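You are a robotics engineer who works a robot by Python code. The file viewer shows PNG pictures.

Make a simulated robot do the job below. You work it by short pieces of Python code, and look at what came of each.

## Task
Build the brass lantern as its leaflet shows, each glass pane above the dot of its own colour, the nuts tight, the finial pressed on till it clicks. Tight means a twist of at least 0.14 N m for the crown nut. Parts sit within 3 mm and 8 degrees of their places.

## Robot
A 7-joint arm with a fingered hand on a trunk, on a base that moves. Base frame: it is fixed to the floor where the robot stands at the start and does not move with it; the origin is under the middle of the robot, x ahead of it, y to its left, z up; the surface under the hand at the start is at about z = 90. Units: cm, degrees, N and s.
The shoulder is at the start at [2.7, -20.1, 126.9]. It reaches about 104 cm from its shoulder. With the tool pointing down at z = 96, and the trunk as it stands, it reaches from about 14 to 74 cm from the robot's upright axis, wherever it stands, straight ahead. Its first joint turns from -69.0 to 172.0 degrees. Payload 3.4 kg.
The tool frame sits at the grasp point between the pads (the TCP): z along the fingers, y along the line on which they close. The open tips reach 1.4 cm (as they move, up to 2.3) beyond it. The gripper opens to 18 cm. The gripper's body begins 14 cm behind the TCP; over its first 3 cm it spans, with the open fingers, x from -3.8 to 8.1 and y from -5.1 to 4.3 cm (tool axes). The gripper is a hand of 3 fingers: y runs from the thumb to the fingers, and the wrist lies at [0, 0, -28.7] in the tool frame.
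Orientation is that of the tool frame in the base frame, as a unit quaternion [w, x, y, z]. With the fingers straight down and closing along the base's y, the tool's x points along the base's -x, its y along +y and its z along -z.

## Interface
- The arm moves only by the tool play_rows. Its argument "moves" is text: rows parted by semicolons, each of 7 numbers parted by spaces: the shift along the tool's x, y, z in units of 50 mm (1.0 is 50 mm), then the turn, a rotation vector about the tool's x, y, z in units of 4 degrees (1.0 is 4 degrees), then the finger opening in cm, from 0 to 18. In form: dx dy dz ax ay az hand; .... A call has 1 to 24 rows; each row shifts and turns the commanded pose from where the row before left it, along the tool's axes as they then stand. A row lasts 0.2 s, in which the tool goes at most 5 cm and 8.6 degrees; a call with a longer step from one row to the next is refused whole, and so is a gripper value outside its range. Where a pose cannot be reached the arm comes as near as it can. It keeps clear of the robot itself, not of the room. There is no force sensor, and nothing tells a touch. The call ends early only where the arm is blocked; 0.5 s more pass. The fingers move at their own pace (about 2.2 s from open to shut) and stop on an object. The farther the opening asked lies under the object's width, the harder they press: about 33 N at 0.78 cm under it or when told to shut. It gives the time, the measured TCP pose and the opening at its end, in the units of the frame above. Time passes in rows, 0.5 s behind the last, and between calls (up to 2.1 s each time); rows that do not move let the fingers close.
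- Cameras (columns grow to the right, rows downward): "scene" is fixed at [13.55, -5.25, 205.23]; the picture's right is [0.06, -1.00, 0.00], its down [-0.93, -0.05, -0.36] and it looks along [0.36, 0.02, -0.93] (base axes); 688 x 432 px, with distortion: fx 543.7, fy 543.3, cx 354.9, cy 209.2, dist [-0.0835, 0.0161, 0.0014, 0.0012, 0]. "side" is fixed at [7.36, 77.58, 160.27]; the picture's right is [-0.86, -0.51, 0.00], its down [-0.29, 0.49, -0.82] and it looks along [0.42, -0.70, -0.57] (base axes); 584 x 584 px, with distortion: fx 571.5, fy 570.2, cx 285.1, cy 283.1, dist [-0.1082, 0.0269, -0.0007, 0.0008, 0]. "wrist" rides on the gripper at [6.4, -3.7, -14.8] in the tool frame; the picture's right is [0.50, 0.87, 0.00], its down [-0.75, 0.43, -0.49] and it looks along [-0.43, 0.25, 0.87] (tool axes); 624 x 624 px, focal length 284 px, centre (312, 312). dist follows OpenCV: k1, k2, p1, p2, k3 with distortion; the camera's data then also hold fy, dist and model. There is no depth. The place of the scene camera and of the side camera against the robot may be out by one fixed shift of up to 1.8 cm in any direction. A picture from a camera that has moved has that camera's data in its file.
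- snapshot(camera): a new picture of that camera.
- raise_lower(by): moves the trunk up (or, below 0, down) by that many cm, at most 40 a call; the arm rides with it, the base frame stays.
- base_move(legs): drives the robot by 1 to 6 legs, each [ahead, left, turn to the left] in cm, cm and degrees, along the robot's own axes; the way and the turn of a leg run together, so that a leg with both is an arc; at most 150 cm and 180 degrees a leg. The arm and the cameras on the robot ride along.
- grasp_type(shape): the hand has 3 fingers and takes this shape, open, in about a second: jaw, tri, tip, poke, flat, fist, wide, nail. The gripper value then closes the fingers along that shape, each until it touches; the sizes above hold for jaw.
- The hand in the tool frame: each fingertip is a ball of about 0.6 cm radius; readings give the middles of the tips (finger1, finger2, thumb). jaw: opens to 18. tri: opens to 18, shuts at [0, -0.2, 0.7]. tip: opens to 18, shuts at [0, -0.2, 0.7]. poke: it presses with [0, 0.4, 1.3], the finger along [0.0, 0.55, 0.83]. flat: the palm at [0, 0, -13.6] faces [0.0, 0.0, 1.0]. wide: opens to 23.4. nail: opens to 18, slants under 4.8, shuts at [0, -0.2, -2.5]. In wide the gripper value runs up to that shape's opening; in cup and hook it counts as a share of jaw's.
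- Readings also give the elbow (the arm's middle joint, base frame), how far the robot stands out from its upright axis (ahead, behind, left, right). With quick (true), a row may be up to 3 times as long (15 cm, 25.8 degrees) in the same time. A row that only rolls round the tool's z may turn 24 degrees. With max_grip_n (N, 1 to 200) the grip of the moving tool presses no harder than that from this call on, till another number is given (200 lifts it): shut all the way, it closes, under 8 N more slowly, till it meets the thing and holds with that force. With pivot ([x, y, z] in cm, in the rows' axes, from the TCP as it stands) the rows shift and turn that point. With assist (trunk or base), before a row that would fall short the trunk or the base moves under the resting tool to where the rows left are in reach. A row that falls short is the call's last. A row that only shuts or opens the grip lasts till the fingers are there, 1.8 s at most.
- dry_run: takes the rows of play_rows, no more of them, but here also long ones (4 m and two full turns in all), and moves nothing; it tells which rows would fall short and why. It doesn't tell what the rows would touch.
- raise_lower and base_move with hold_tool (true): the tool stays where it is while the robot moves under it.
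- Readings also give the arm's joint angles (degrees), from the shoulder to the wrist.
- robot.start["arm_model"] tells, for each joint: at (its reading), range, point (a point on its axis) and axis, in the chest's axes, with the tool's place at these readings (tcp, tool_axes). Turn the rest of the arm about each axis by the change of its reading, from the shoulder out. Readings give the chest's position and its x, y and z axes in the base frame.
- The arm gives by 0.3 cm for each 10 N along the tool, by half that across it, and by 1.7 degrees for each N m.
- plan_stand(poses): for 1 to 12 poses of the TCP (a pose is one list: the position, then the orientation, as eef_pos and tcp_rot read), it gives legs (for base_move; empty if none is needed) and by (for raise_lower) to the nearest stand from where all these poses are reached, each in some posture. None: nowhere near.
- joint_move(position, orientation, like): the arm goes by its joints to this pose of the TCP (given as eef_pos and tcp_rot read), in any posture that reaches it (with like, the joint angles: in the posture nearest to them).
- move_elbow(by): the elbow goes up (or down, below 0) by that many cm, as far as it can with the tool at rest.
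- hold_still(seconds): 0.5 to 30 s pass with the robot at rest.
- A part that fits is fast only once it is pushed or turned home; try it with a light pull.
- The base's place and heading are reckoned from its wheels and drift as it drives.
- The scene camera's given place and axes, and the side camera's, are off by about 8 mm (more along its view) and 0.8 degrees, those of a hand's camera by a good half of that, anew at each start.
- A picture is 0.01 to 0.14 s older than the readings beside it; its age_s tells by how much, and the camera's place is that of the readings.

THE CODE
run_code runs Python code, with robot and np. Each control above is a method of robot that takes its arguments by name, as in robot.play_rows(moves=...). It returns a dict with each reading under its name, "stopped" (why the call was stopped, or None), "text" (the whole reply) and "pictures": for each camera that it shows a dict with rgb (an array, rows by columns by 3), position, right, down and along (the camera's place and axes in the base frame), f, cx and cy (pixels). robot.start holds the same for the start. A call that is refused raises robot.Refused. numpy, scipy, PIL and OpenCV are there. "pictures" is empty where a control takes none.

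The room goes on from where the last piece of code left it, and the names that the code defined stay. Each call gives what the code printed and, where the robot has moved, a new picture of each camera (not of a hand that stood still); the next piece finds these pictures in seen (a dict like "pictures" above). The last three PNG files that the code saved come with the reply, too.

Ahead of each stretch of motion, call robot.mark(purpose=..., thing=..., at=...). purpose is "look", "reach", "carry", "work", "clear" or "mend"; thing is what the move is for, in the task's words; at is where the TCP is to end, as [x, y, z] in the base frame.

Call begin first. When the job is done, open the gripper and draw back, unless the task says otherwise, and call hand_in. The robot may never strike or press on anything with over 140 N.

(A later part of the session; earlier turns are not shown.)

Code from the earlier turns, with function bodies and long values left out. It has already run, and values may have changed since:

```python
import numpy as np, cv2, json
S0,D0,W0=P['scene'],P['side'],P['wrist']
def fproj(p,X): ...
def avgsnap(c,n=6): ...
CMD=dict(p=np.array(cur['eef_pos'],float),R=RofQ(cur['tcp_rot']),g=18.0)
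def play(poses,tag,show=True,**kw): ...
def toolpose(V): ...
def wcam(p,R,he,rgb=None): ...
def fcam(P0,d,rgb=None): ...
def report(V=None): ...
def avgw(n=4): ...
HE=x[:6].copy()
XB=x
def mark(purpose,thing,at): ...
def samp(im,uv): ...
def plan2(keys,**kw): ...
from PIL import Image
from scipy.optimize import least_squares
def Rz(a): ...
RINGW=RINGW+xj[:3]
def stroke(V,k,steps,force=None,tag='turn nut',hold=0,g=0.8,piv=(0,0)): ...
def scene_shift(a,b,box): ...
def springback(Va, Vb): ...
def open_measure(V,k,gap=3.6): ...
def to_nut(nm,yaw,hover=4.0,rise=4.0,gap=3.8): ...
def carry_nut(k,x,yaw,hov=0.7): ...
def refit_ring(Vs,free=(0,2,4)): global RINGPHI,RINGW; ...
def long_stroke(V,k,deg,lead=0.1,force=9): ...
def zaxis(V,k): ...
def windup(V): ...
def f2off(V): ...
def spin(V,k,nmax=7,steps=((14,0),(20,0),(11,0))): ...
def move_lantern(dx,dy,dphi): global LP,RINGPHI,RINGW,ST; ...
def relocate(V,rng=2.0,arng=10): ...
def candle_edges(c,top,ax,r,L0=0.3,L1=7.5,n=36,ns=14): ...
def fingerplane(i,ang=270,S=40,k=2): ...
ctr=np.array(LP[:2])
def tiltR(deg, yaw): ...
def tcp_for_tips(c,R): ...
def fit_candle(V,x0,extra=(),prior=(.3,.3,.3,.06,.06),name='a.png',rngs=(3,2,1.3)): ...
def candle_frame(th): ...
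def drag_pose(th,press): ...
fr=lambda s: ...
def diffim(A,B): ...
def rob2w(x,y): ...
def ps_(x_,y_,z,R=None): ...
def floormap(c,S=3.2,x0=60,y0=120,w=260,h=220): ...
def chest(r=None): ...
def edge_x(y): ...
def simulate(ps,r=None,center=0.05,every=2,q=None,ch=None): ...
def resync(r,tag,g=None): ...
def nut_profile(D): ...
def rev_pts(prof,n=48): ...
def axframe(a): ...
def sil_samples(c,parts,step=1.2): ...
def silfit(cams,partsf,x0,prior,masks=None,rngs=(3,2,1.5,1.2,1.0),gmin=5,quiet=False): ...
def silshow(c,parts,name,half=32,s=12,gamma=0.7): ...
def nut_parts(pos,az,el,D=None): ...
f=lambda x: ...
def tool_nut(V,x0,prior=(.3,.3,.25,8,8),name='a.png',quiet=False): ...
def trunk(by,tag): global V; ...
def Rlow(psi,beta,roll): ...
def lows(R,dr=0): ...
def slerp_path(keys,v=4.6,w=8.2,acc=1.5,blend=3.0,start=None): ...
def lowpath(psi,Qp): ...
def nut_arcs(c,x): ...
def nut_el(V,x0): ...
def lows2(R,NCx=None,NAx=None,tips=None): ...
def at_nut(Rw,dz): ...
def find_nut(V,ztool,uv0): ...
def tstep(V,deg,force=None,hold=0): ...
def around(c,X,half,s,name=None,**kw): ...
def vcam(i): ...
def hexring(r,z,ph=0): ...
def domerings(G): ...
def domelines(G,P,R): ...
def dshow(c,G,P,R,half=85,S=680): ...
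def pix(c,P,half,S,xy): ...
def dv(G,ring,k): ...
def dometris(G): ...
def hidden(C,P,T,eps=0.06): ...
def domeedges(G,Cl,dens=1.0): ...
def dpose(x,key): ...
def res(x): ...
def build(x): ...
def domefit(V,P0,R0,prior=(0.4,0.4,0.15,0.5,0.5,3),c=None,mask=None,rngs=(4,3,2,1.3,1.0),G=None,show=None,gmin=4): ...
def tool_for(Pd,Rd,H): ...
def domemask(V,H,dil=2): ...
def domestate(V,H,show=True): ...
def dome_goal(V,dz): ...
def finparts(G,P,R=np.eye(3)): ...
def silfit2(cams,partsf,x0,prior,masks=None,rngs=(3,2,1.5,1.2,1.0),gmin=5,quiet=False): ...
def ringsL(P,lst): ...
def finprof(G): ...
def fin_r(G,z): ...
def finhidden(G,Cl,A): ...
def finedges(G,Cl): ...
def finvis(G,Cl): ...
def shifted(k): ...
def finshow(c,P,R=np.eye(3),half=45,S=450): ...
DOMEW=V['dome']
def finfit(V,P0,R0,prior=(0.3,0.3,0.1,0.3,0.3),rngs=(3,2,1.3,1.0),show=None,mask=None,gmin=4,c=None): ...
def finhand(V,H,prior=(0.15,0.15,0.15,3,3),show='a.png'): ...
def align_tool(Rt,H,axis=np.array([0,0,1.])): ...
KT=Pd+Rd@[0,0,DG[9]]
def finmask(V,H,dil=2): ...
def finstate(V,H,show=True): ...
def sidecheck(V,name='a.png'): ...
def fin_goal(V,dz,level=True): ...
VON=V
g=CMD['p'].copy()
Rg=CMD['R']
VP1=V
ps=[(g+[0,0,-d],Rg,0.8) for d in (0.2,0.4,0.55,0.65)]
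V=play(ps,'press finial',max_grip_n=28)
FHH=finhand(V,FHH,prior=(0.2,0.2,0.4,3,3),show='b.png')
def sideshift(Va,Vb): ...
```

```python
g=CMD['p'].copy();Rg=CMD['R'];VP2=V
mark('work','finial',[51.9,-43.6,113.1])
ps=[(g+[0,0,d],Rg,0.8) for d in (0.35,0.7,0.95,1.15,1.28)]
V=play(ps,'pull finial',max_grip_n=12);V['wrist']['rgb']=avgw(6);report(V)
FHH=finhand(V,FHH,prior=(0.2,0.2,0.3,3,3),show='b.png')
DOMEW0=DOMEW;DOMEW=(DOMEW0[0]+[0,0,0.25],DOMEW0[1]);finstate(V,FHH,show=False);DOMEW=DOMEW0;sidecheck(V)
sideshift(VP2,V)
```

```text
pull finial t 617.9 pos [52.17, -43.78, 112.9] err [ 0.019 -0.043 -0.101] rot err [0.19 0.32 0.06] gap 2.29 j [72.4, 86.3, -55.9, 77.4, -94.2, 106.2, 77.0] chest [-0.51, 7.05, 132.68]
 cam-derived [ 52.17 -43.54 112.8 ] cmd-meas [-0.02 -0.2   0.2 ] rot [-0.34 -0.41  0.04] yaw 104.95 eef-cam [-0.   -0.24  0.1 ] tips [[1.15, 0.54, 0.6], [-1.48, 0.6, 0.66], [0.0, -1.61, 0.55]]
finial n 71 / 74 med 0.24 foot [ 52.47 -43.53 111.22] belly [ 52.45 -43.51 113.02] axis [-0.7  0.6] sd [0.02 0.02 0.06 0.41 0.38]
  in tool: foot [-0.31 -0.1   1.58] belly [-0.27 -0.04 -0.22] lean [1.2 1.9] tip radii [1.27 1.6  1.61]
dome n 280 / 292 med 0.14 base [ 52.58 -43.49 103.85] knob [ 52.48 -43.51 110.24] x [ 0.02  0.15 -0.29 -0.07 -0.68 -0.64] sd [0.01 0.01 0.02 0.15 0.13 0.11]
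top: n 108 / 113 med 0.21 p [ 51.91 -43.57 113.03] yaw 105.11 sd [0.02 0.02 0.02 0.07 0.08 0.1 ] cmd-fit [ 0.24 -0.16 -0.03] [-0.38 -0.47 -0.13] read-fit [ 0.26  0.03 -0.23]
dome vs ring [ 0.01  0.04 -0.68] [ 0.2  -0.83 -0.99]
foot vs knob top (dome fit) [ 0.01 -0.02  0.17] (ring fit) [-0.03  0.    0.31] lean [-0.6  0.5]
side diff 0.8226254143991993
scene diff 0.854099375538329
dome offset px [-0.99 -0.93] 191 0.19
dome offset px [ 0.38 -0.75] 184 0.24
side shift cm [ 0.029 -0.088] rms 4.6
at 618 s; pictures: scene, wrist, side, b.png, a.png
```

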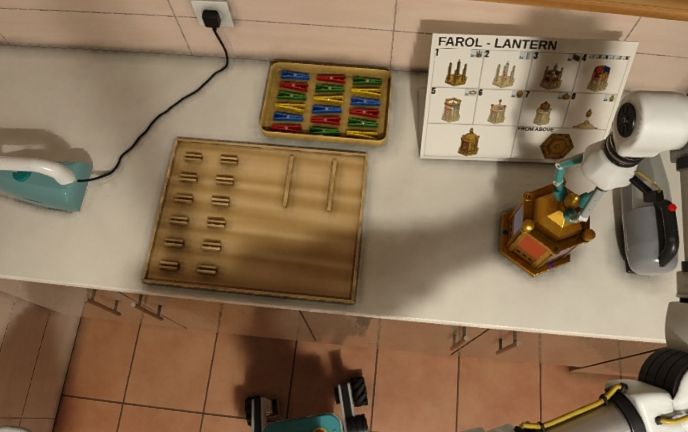

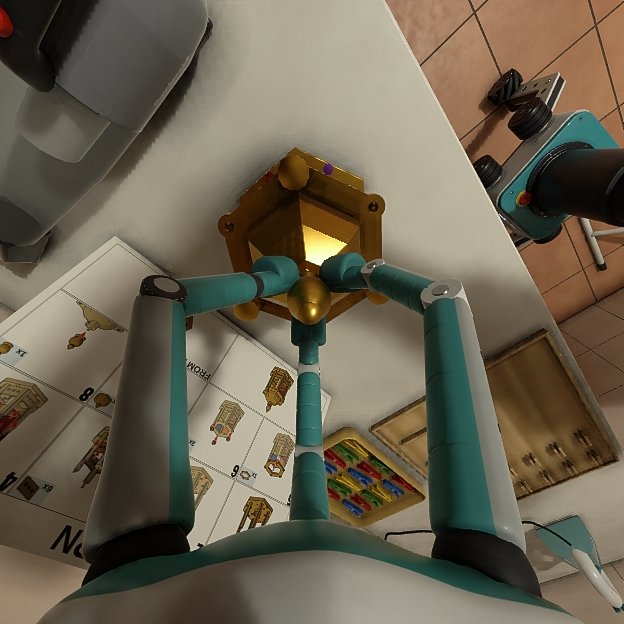

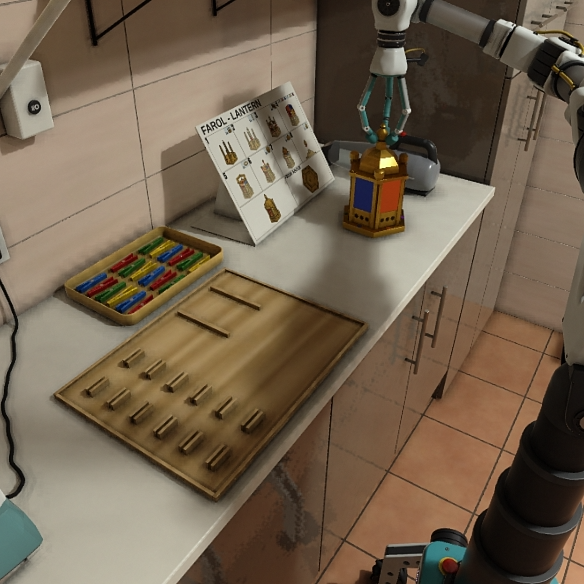

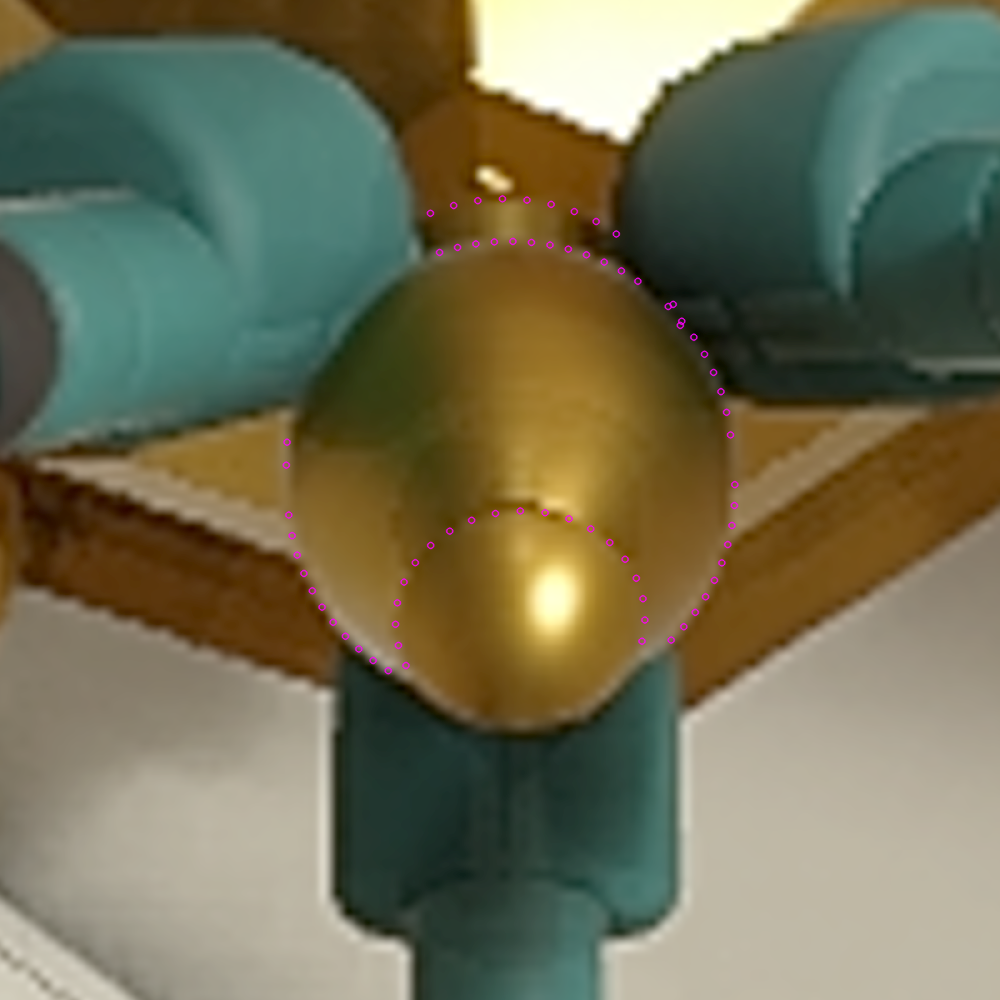

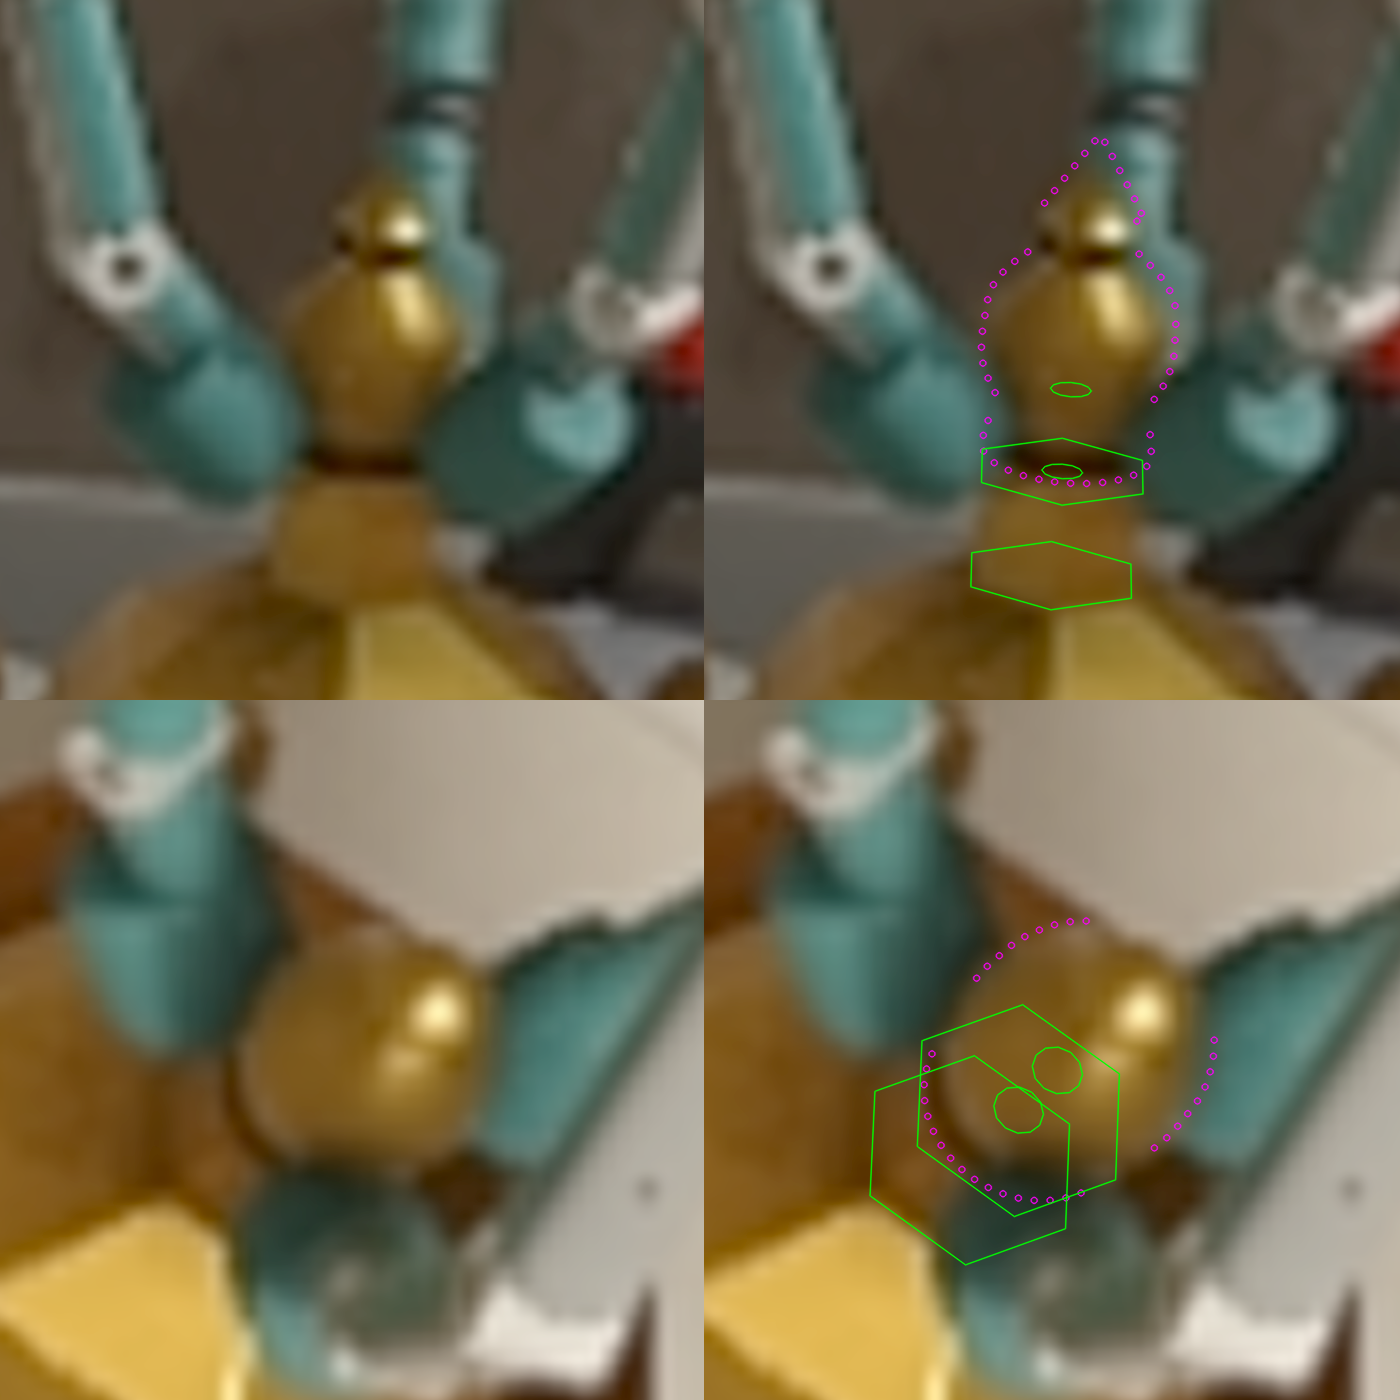

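```python
g=CMD['p'].copy();Rg=CMD['R'];VP3=V
V=play([(g+[0,0,d],Rg,0.8) for d in (0.13,0.26)],'pull finial');V['wrist']['rgb']=avgw(6);report(V)
FHH=finhand(V,FHH,prior=(0.2,0.2,0.3,3,3),show=None)
DOMEW=(DOMEW0[0]+[0,0,0.3],DOMEW0[1]);finstate(V,FHH,show=False);DOMEW=DOMEW0;sidecheck(V)
sideshift(VP2,V)
```

```text
pull finial t 618.9 pos [52.25, -43.71, 113.06] err [ 0.099  0.027 -0.201] rot err [0.19 0.32 0.06] gap 2.3 j [72.6, 86.1, -55.6, 77.2, -94.5, 106.7, 76.9] chest [-0.51, 7.05, 132.68]
 cam-derived [ 52.22 -43.64 113.15] cmd-meas [-0.07 -0.1   0.11] rot [-0.35 -0.41  0.03] yaw 104.96 eef-cam [ 0.03 -0.07 -0.09] tips [[1.15, 0.54, 0.6], [-1.48, 0.6, 0.66], [0.0, -1.61, 0.55]]
finial n 75 / 78 med 0.23 foot [ 52.52 -43.62 111.56] belly [ 52.51 -43.6  113.36] axis [-0.3  0.4] sd [0.02 0.02 0.06 0.39 0.36]
  in tool: foot [-0.31 -0.09  1.59] belly [-0.29 -0.04 -0.21] lean [0.9 1.6] tip radii [1.27 1.6  1.61]
dome n 279 / 292 med 0.16 base [ 52.56 -43.58 104.21] knob [ 52.51 -43.6  110.61] x [ 0.05  0.06  0.03  0.   -0.24 -0.79] sd [0.01 0.01 0.02 0.14 0.12 0.11]
top: n 105 / 112 med 0.22 p [ 51.96 -43.59 113.27] yaw 105.12 sd [0.02 0.02 0.03 0.07 0.08 0.1 ] cmd-fit [ 0.19 -0.15 -0.  ] [-0.39 -0.48 -0.14] read-fit [ 0.26 -0.05 -0.11]
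dome vs ring [ 0.    0.04 -0.43] [ 0.27 -0.38 -1.15]
foot vs knob top (dome fit) [ 0.01 -0.01  0.14] (ring fit) [ 0.02 -0.    0.54] lean [-0.2  0.3]
side diff 0.8238783855632702
scene diff 0.8534881477892621
dome offset px [-1.09 -1.86] 193 0.2
dome offset px [ 0.81 -1.34] 174 0.21
side shift cm [-0.062 -0.32 ] rms 5.2
at 619 s; pictures: scene, wrist, side, a.png
```

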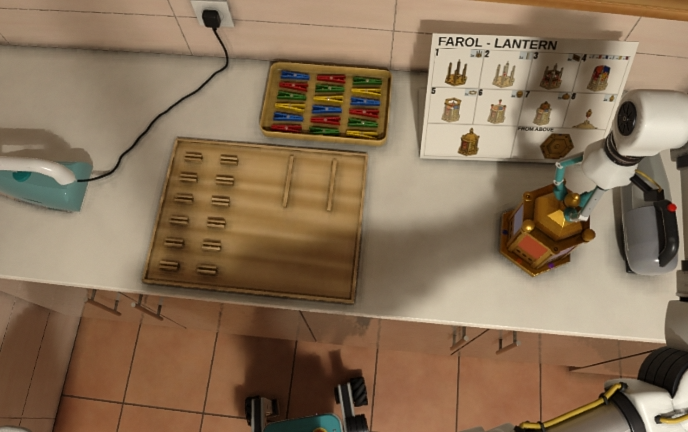

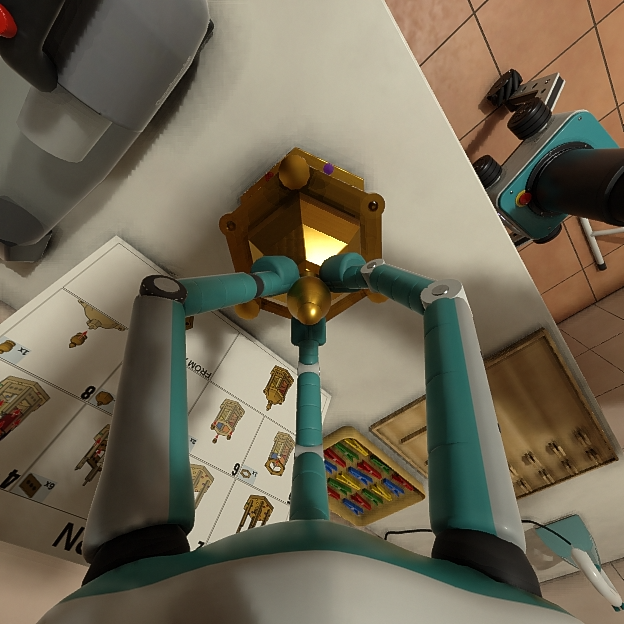

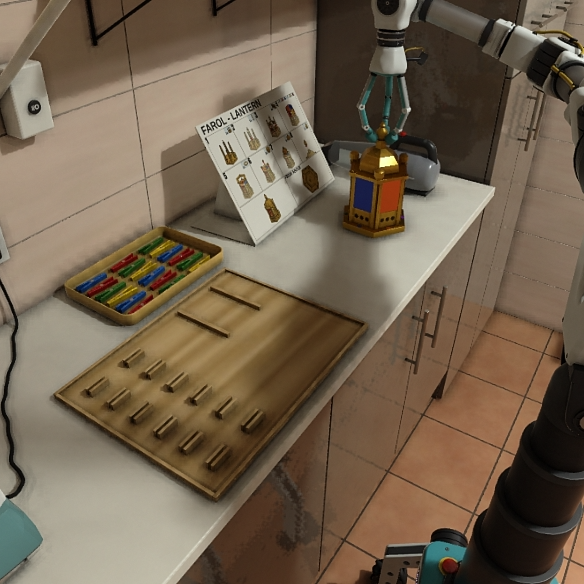

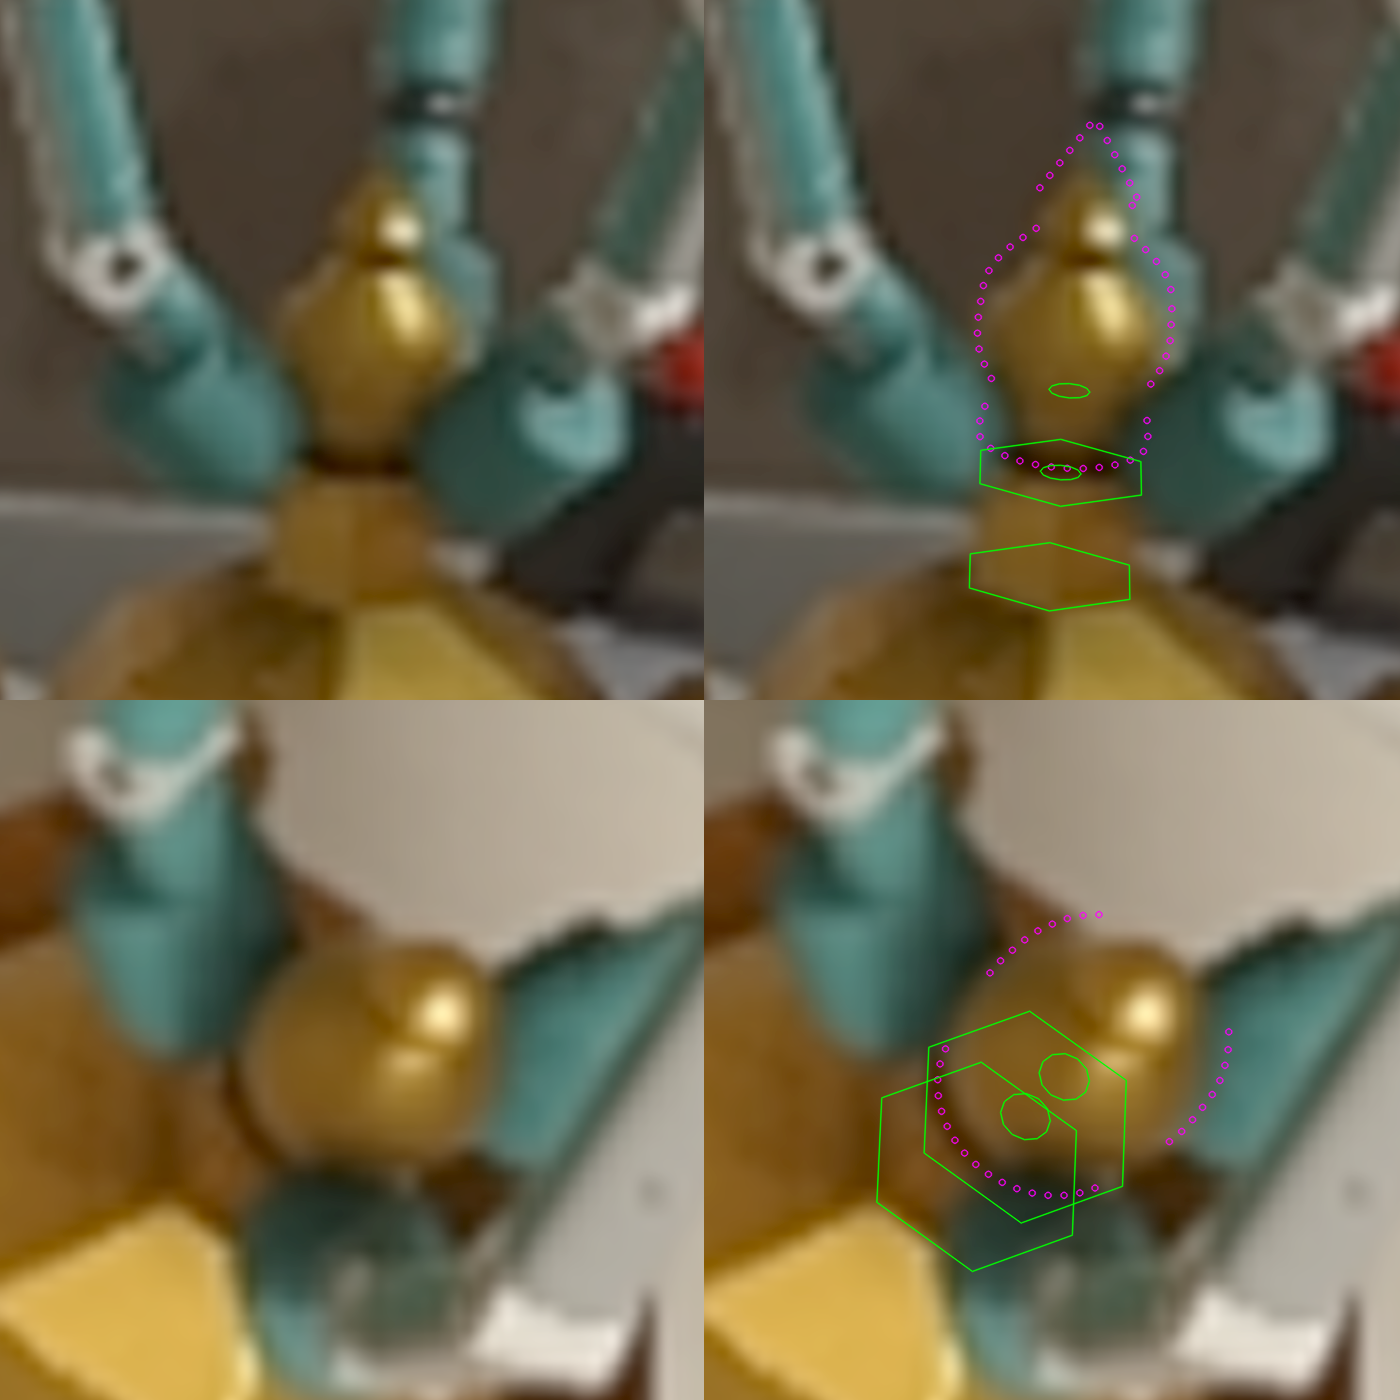

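```python
g=CMD['p'].copy();Rg=CMD['R'];R2=Rz(0.8)@Rg
mark('work','dome with finial',[51.9,-43.6,112.9])
V=play([(g+[0,0,-0.2],Rz(0.5)@Rg,0.8),(g+[0,0,-0.42],R2,0.8),(g+[0,0,-0.55],R2,0.8)],'set back');V['wrist']['rgb']=avgw(6)
FHH=finhand(V,FHH,prior=(0.2,0.2,0.3,3,3),show=None);finstate(V,FHH,show=False)
p,Rt=V['fit'];dz=(p+Rt@V['Hd'][0]-RINGW)[2]
if dz<-0.72:
    mark('clear','finial',[40,-30,122])
    V=play([(CMD['p'],CMD['R'],4.6)],'let go finial');V['wrist']['rgb']=avgw(6);report(V)
    FHH=finhand(V,FHH,prior=(0.3,0.3,0.3,3,3),show='b.png');finstate(V,FHH,show=False);sidecheck(V)
```

```text
set back t 619.8 pos [52.26, -43.65, 112.62] err [ 0.109  0.087 -0.091] rot err [ 0.3   0.34 -0.28] gap 2.3 j [72.2, 86.2, -55.8, 77.3, -94.2, 106.0, 76.4] chest [-0.54, 7.05, 132.68]
finial n 75 / 75 med 0.21 foot [ 52.58 -43.72 111.01] belly [ 52.57 -43.71 112.81] axis [-0.3  0.3] sd [0.02 0.02 0.06 0.4  0.38]
  in tool: foot [-0.32 -0.09  1.6 ] belly [-0.3  -0.04 -0.2 ] lean [0.8 1.5] tip radii [1.27 1.6  1.61]
dome n 274 / 291 med 0.17 base [ 52.63 -43.66 103.67] knob [ 52.57 -43.7  110.07] x [ 0.11 -0.04 -0.21  0.19 -0.31 -0.32] sd [0.01 0.01 0.02 0.15 0.13 0.12]
top: n 112 / 115 med 0.22 p [ 51.97 -43.58 112.88] yaw 105.61 sd [0.02 0.02 0.02 0.07 0.08 0.1 ] cmd-fit [ 0.18 -0.16 -0.16] [-0.45 -0.38  0.18] read-fit [ 0.3  -0.17 -0.27]
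dome vs ring [ 0.02  0.09 -0.82] [ 0.54 -0.43 -0.63]
foot vs knob top (dome fit) [ 0.02 -0.01  0.14] (ring fit) [0.04 0.02 0.14] lean [-0.2  0.2]
let go finial t 621.3 pos [52.23, -43.63, 112.61] err [ 0.079  0.107 -0.101] rot err [ 0.27  0.56 -0.39] gap 4.67 j [72.2, 86.1, -55.8, 77.2, -94.3, 106.1, 76.4] chest [-0.69, 7.09, 132.72]
 cam-derived [ 52.24 -43.71 112.6 ] cmd-meas [-0.09 -0.02  0.11] rot [-0.33 -0.39  0.38] yaw 105.41 eef-cam [-0.01  0.08  0.01] tips [[2.61, 1.49, 0.62], [-2.6, 1.42, 0.67], [-0.03, -2.83, 0.7]]
finial n 108 / 110 med 0.25 foot [ 52.55 -43.71 111.07] belly [ 52.55 -43.71 112.87] axis [-0.  -0.2] sd [0.02 0.02 0.05 0.31 0.33]
  in tool: foot [-0.31 -0.1   1.53] belly [-0.29 -0.07 -0.27] lean [0.8 1. ] tip radii [3.01 2.96 2.83]
dome n 289 / 306 med 0.18 base [ 52.62 -43.65 103.66] knob [ 52.57 -43.7  110.06] x [ 0.11 -0.04 -0.22  0.16 -0.25 -0.22] sd [0.01 0.01 0.02 0.14 0.13 0.12]
top: n 110 / 114 med 0.22 p [ 51.94 -43.54 112.88] yaw 105.55 sd [0.02 0.02 0.03 0.07 0.07 0.09] cmd-fit [ 0.22 -0.2  -0.17] [-0.4  -0.46  0.24] read-fit [ 0.31 -0.17 -0.28]
dome vs ring [ 0.    0.09 -0.81] [ 0.45 -0.38 -0.6 ]
foot vs knob top (dome fit) [-0.01 -0.01  0.2 ] (ring fit) [-0.    0.03  0.22] lean [ 0.1 -0.2]
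side diff 0.8236643444673798
scene diff 0.8555136107522251
dome offset px [-1.12 -0.62] 183 0.21
dome offset px [ 0.41 -0.56] 204 0.31
at 621 s; pictures: scene, wrist, side, b.png, a.png
```

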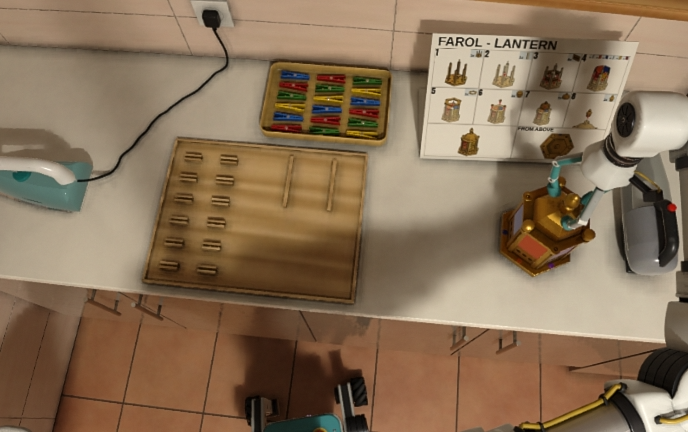

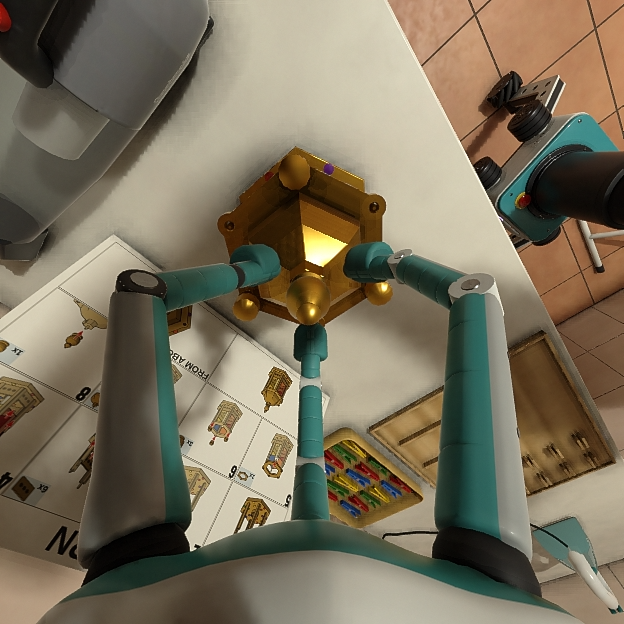

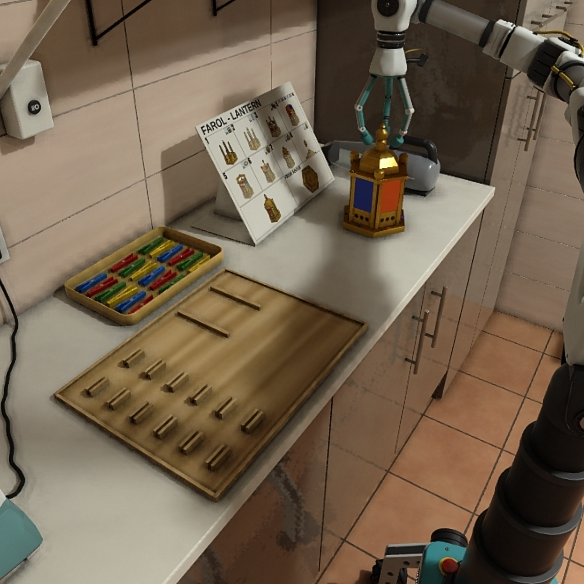

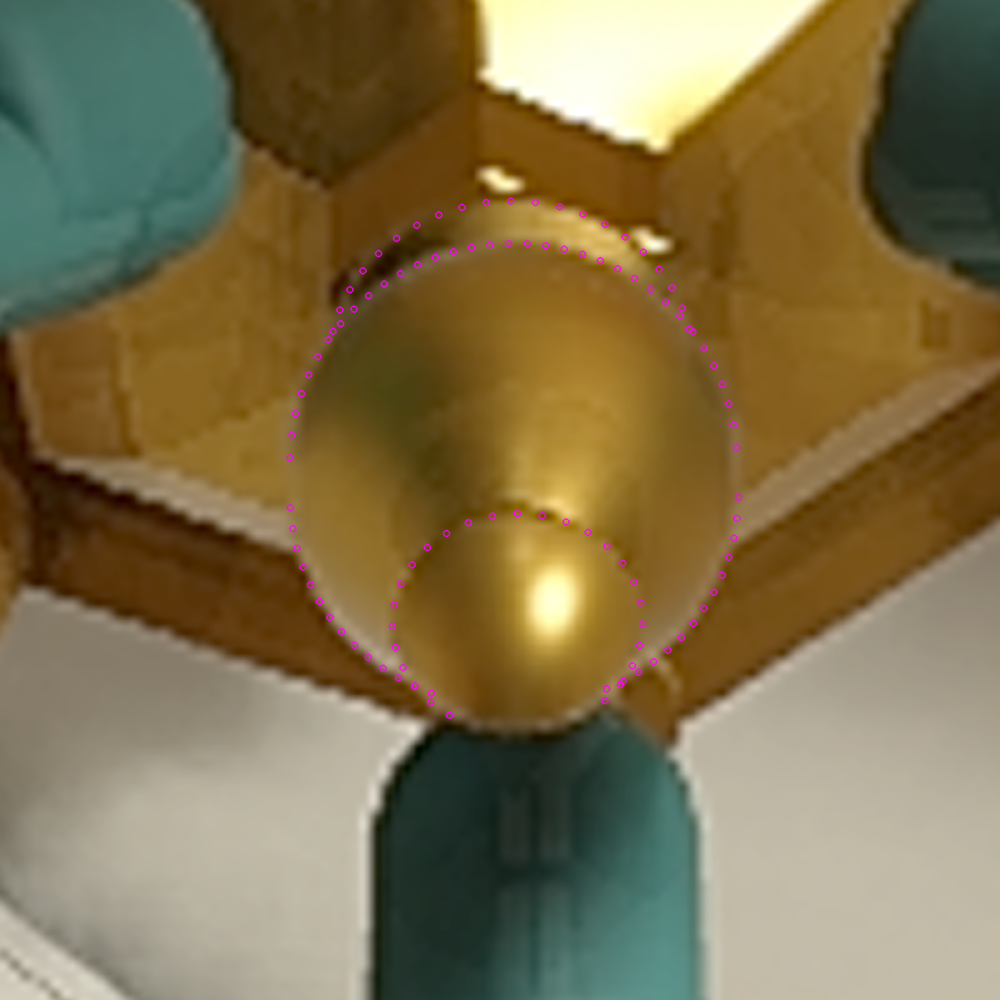

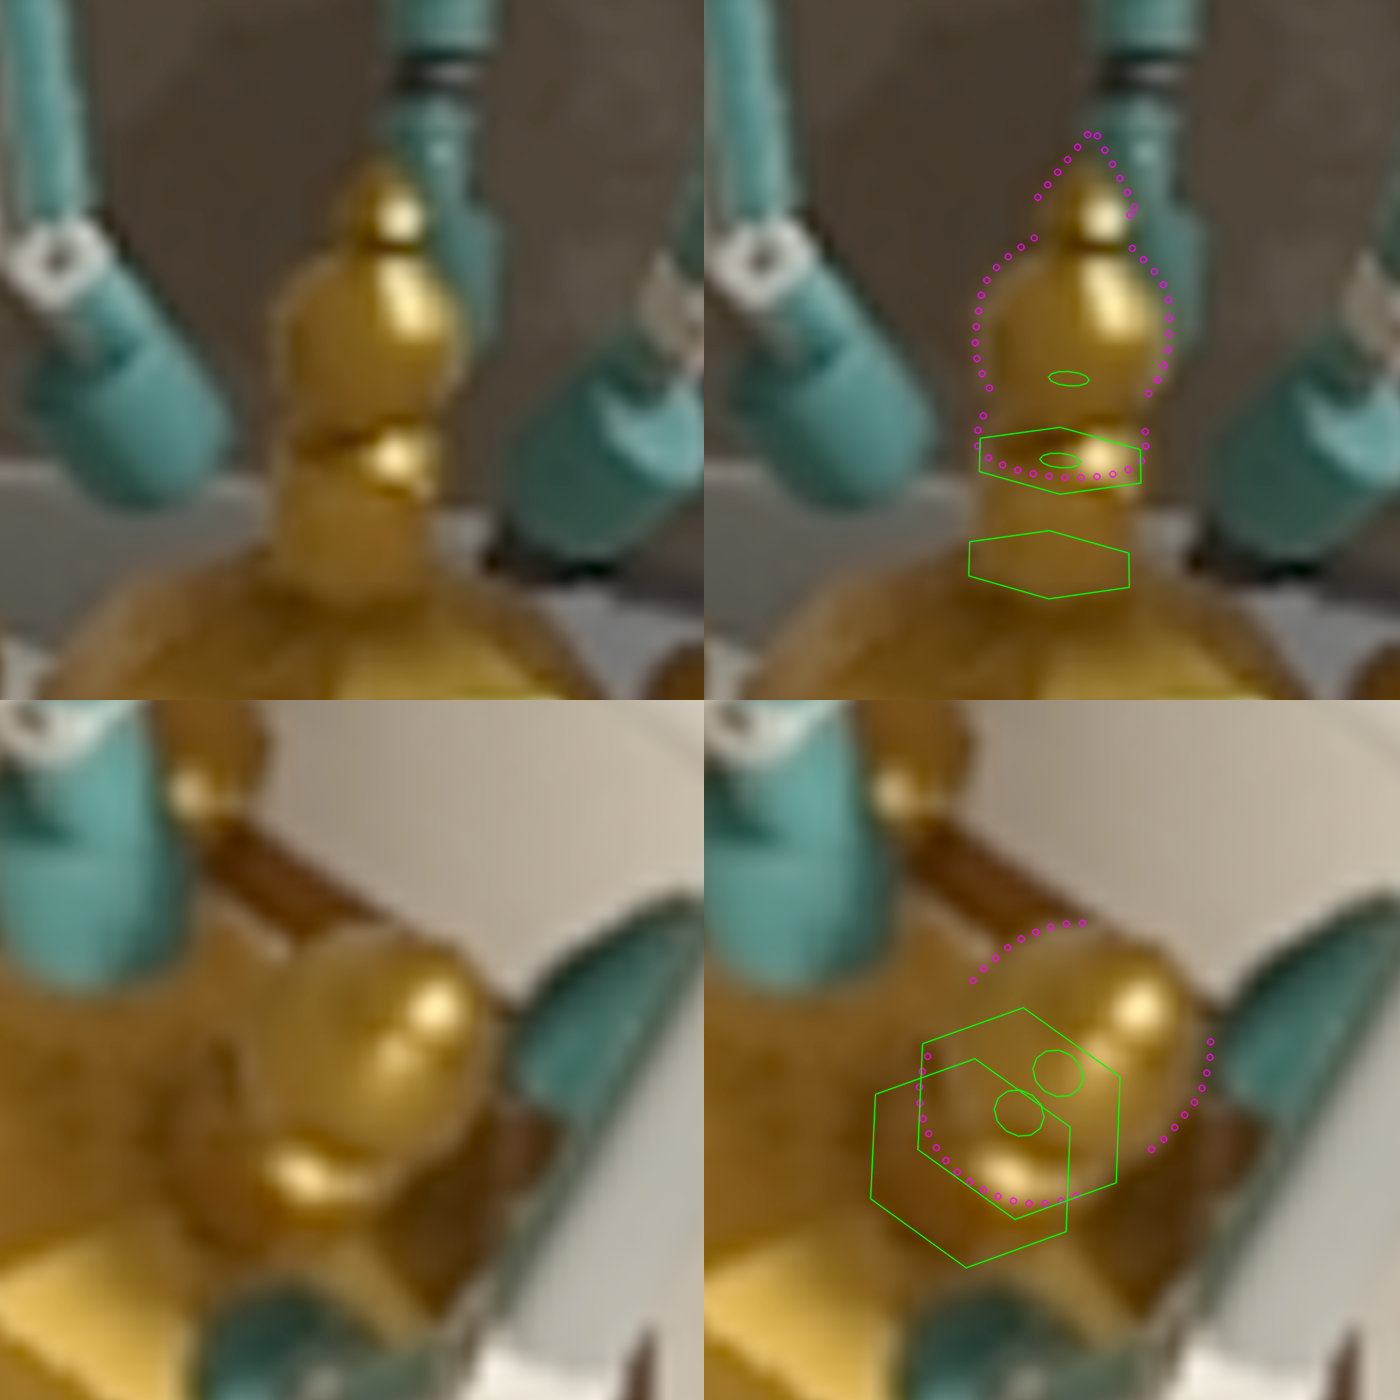

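```python
P0=CMD['p'].copy()
ps=plan2([(np.r_[P0[:2],119.5],CMD['yaw'],None,5.0,3.0),((37,-33,121),100,None,8.0,4.0)],blend=2.0)
print(np.array([p for p,_,_ in ps]).round(1).tolist());o=simulate(ps,every=3)
assert max(e for _,_,e in o)<0.05
mark('clear','lantern',[37,-33,121])
V=play(ps,'draw back',max_grip_n=200);V['wrist']['rgb']=avgw(8);report(V)
Sd=fcam(D0,XB[12:18],avgsnap('side',12)['rgb']);Sc=fcam(S0,XB[6:12],avgsnap('scene',12)['rgb'])
c=wcam(*toolpose(V),HE,V['wrist']['rgb']);Lc=np.r_[ctr[:2],103]
Image.fromarray(np.hstack([around(Sd,Lc,70,5,gamma=0.75),around(Sc,Lc,70,5,gamma=0.75)])).save('a.png')
around(c,Lc,100,6,'b.png',gamma=0.7)
Image.fromarray(np.vstack([np.hstack([np.pad(S0['rgb'],((0,152),(0,0),(0,0))),D0['rgb']]),np.hstack([np.pad(Sc['rgb'],((0,152),(0,0),(0,0))),Sd['rgb']])])).save('c.png')
```

```text
[[52.2, -43.7, 113.9], [52.2, -43.7, 116.5], [51.8, -43.5, 119.2], [49.0, -41.5, 119.8], [45.9, -39.3, 120.1], [42.8, -37.1, 120.4], [39.8, -35.0, 120.7], [37.8, -33.6, 120.9], [37.0, -33.0, 121.0]]
[ 52. -44. 114.] elbow [ 18. -48. 133.] wrist [ 52. -44. 143.] q [ 74.  86. -56.  76. -95. 107.  75.] err 0.00
[ 49. -42. 120.] elbow [ 17. -48. 134.] wrist [ 49. -42. 149.] q [ 82.  87. -57.  83. -94. 115.  81.] err 0.01
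[ 40. -35. 121.] elbow [ 11. -50. 135.] wrist [ 40. -35. 149.] q [ 78.  97. -53. 104. -82. 113. 100.] err 0.00
[ 37. -33. 121.] elbow [  9. -50. 136.] wrist [ 37. -33. 150.] q [ 71. 101. -47. 111. -78. 111. 105.] err 0.00
draw back t 623.6 pos [37.18, -33.03, 121.14] err [ 0.18 -0.03  0.14] rot err [ 0.09  0.24 -0.02] gap 7.93 j [85.3, 98.7, -57.9, 111.0, -79.1, 115.0, 106.4] chest [-0.66, 7.24, 132.75]
 cam-derived [ 37.2  -32.96 121.05] cmd-meas [-0.2  -0.04 -0.05] rot [-0.07 -0.09  0.  ] yaw 100.0 eef-cam [-0.02 -0.07  0.09] tips [[3.85, 2.28, 0.75], [-4.05, 2.32, 0.72], [-0.05, -4.63, 0.71]]
side diff 0.8224602411334209
scene diff 0.8550481804478898
at 624 s; pictures: scene, wrist, side, a.png, b.png, c.png
```

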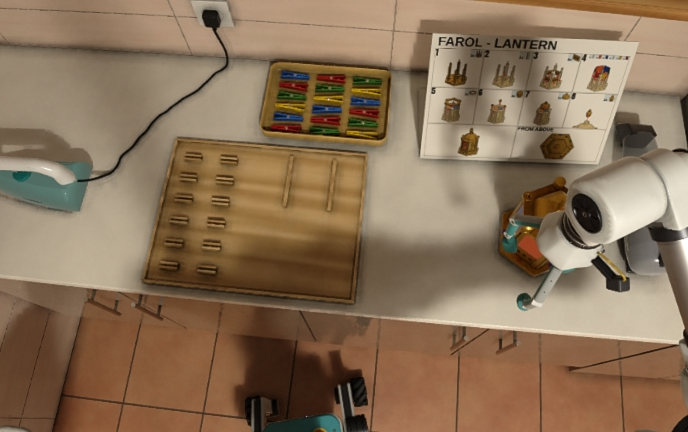

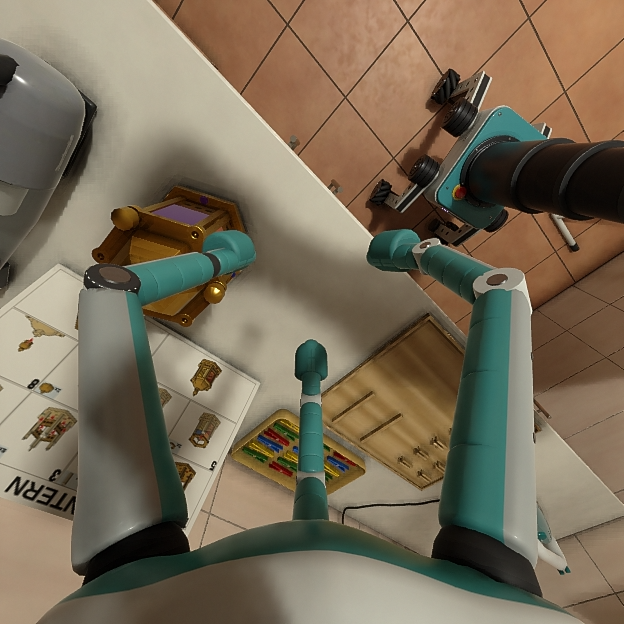

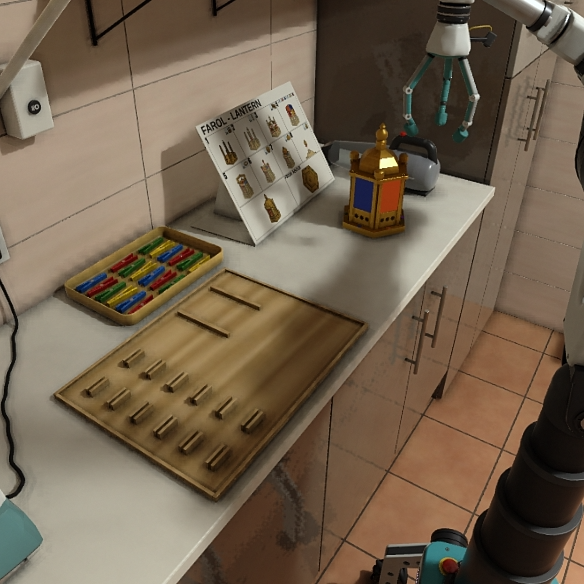

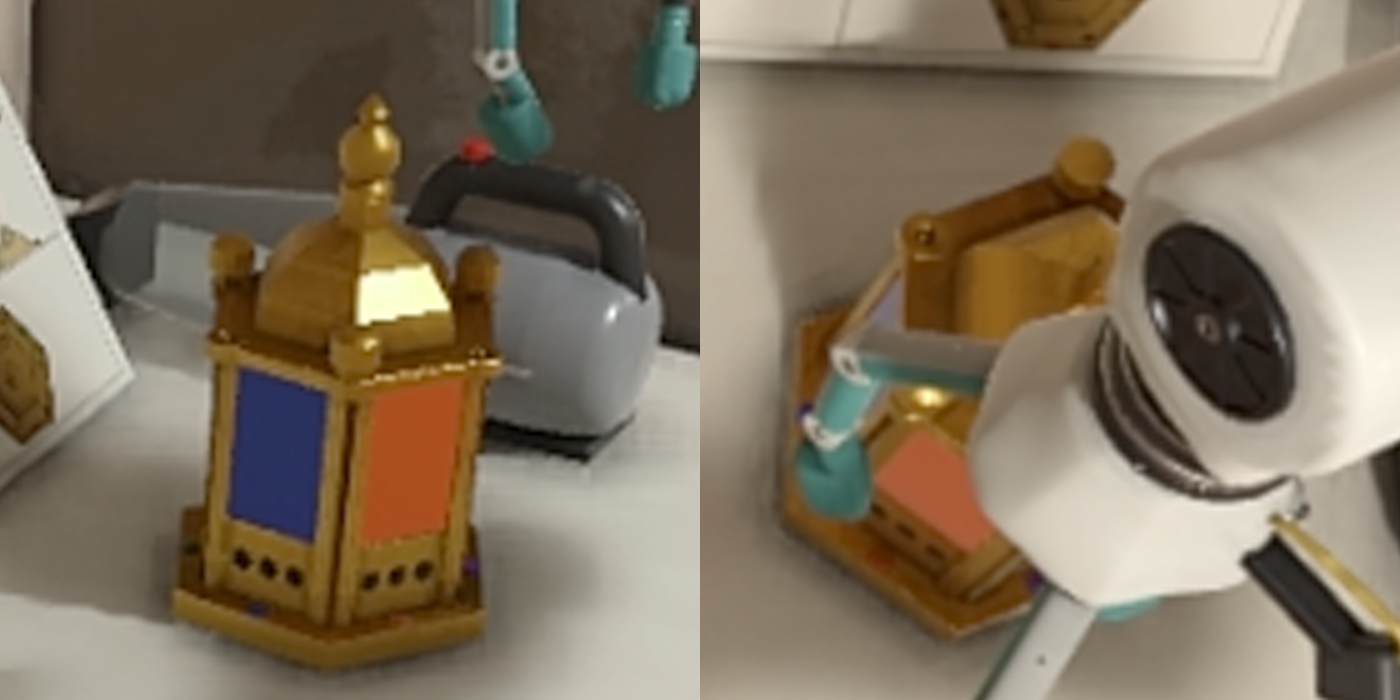

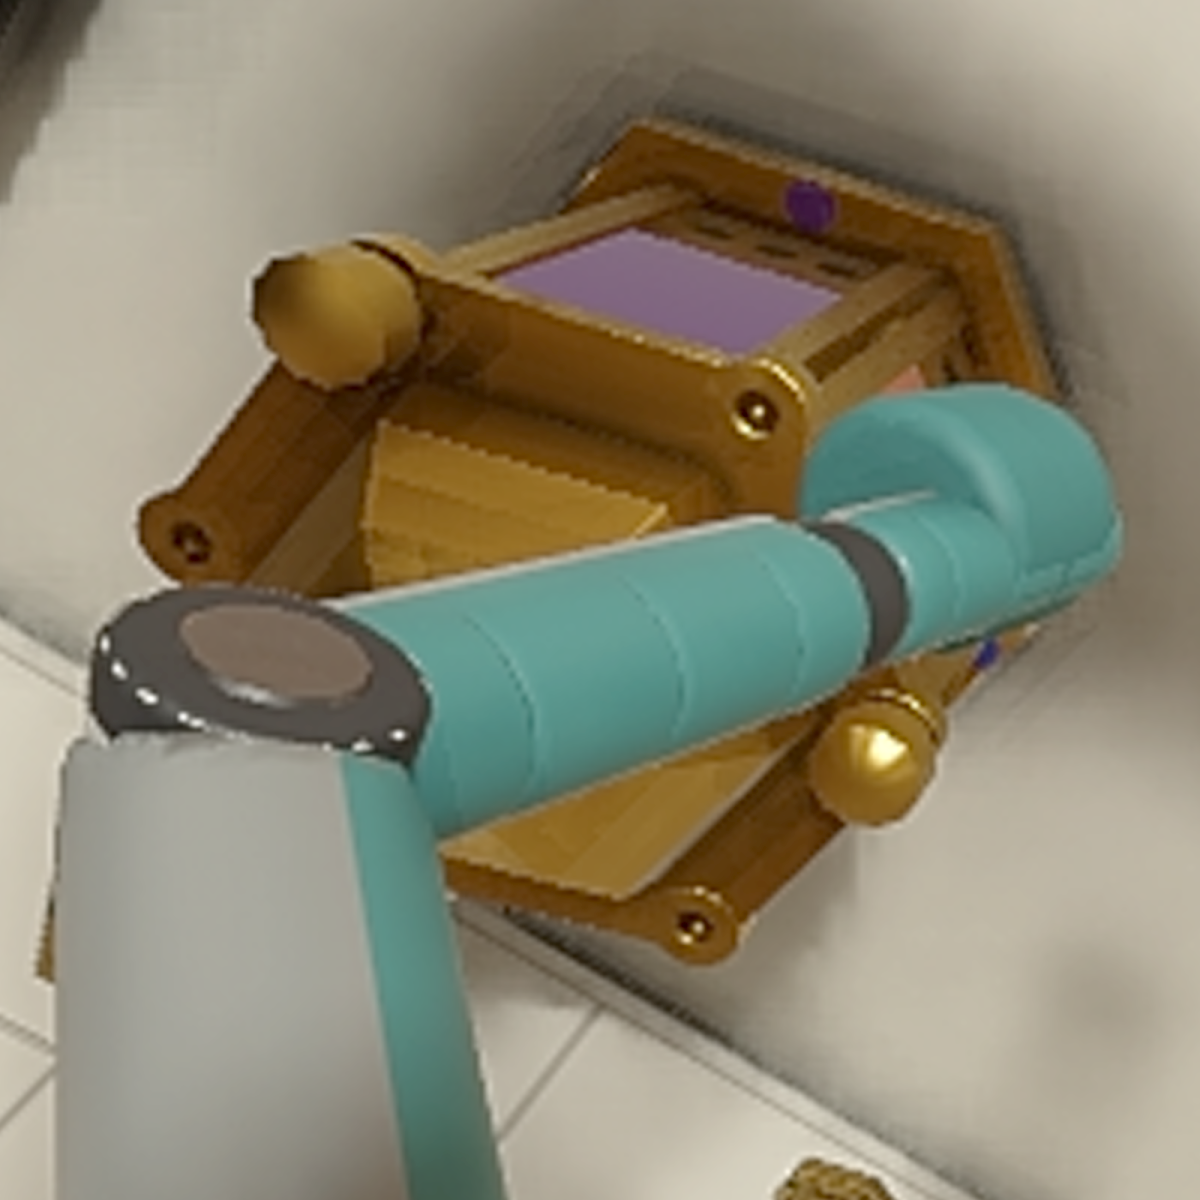

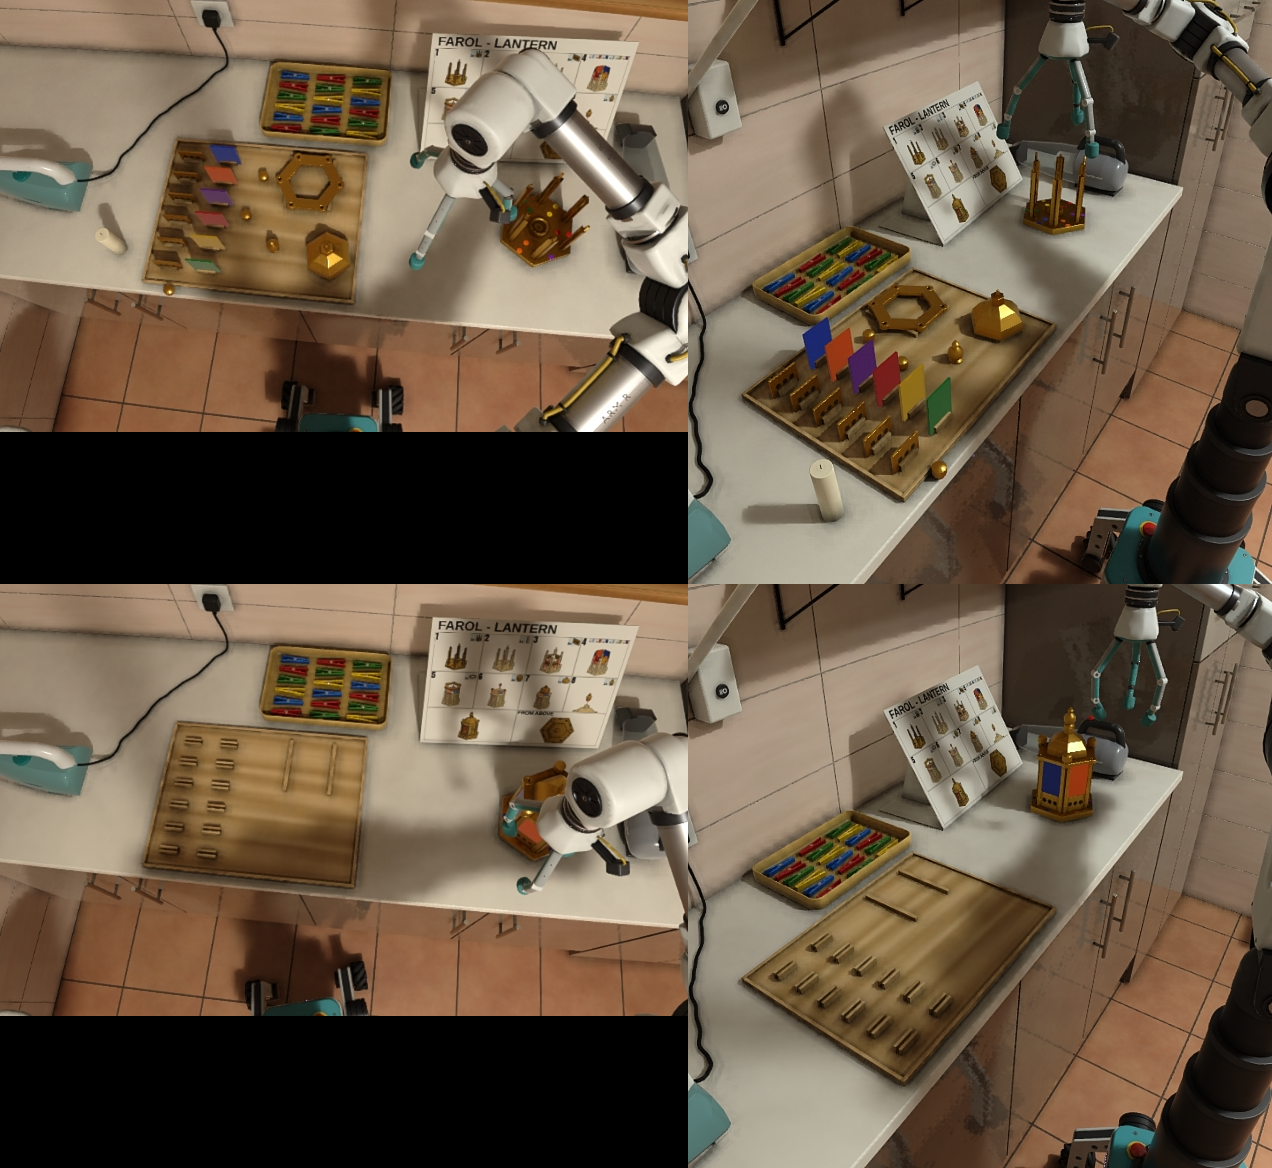

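Request:
hand_in()

```text
Handed in.
```

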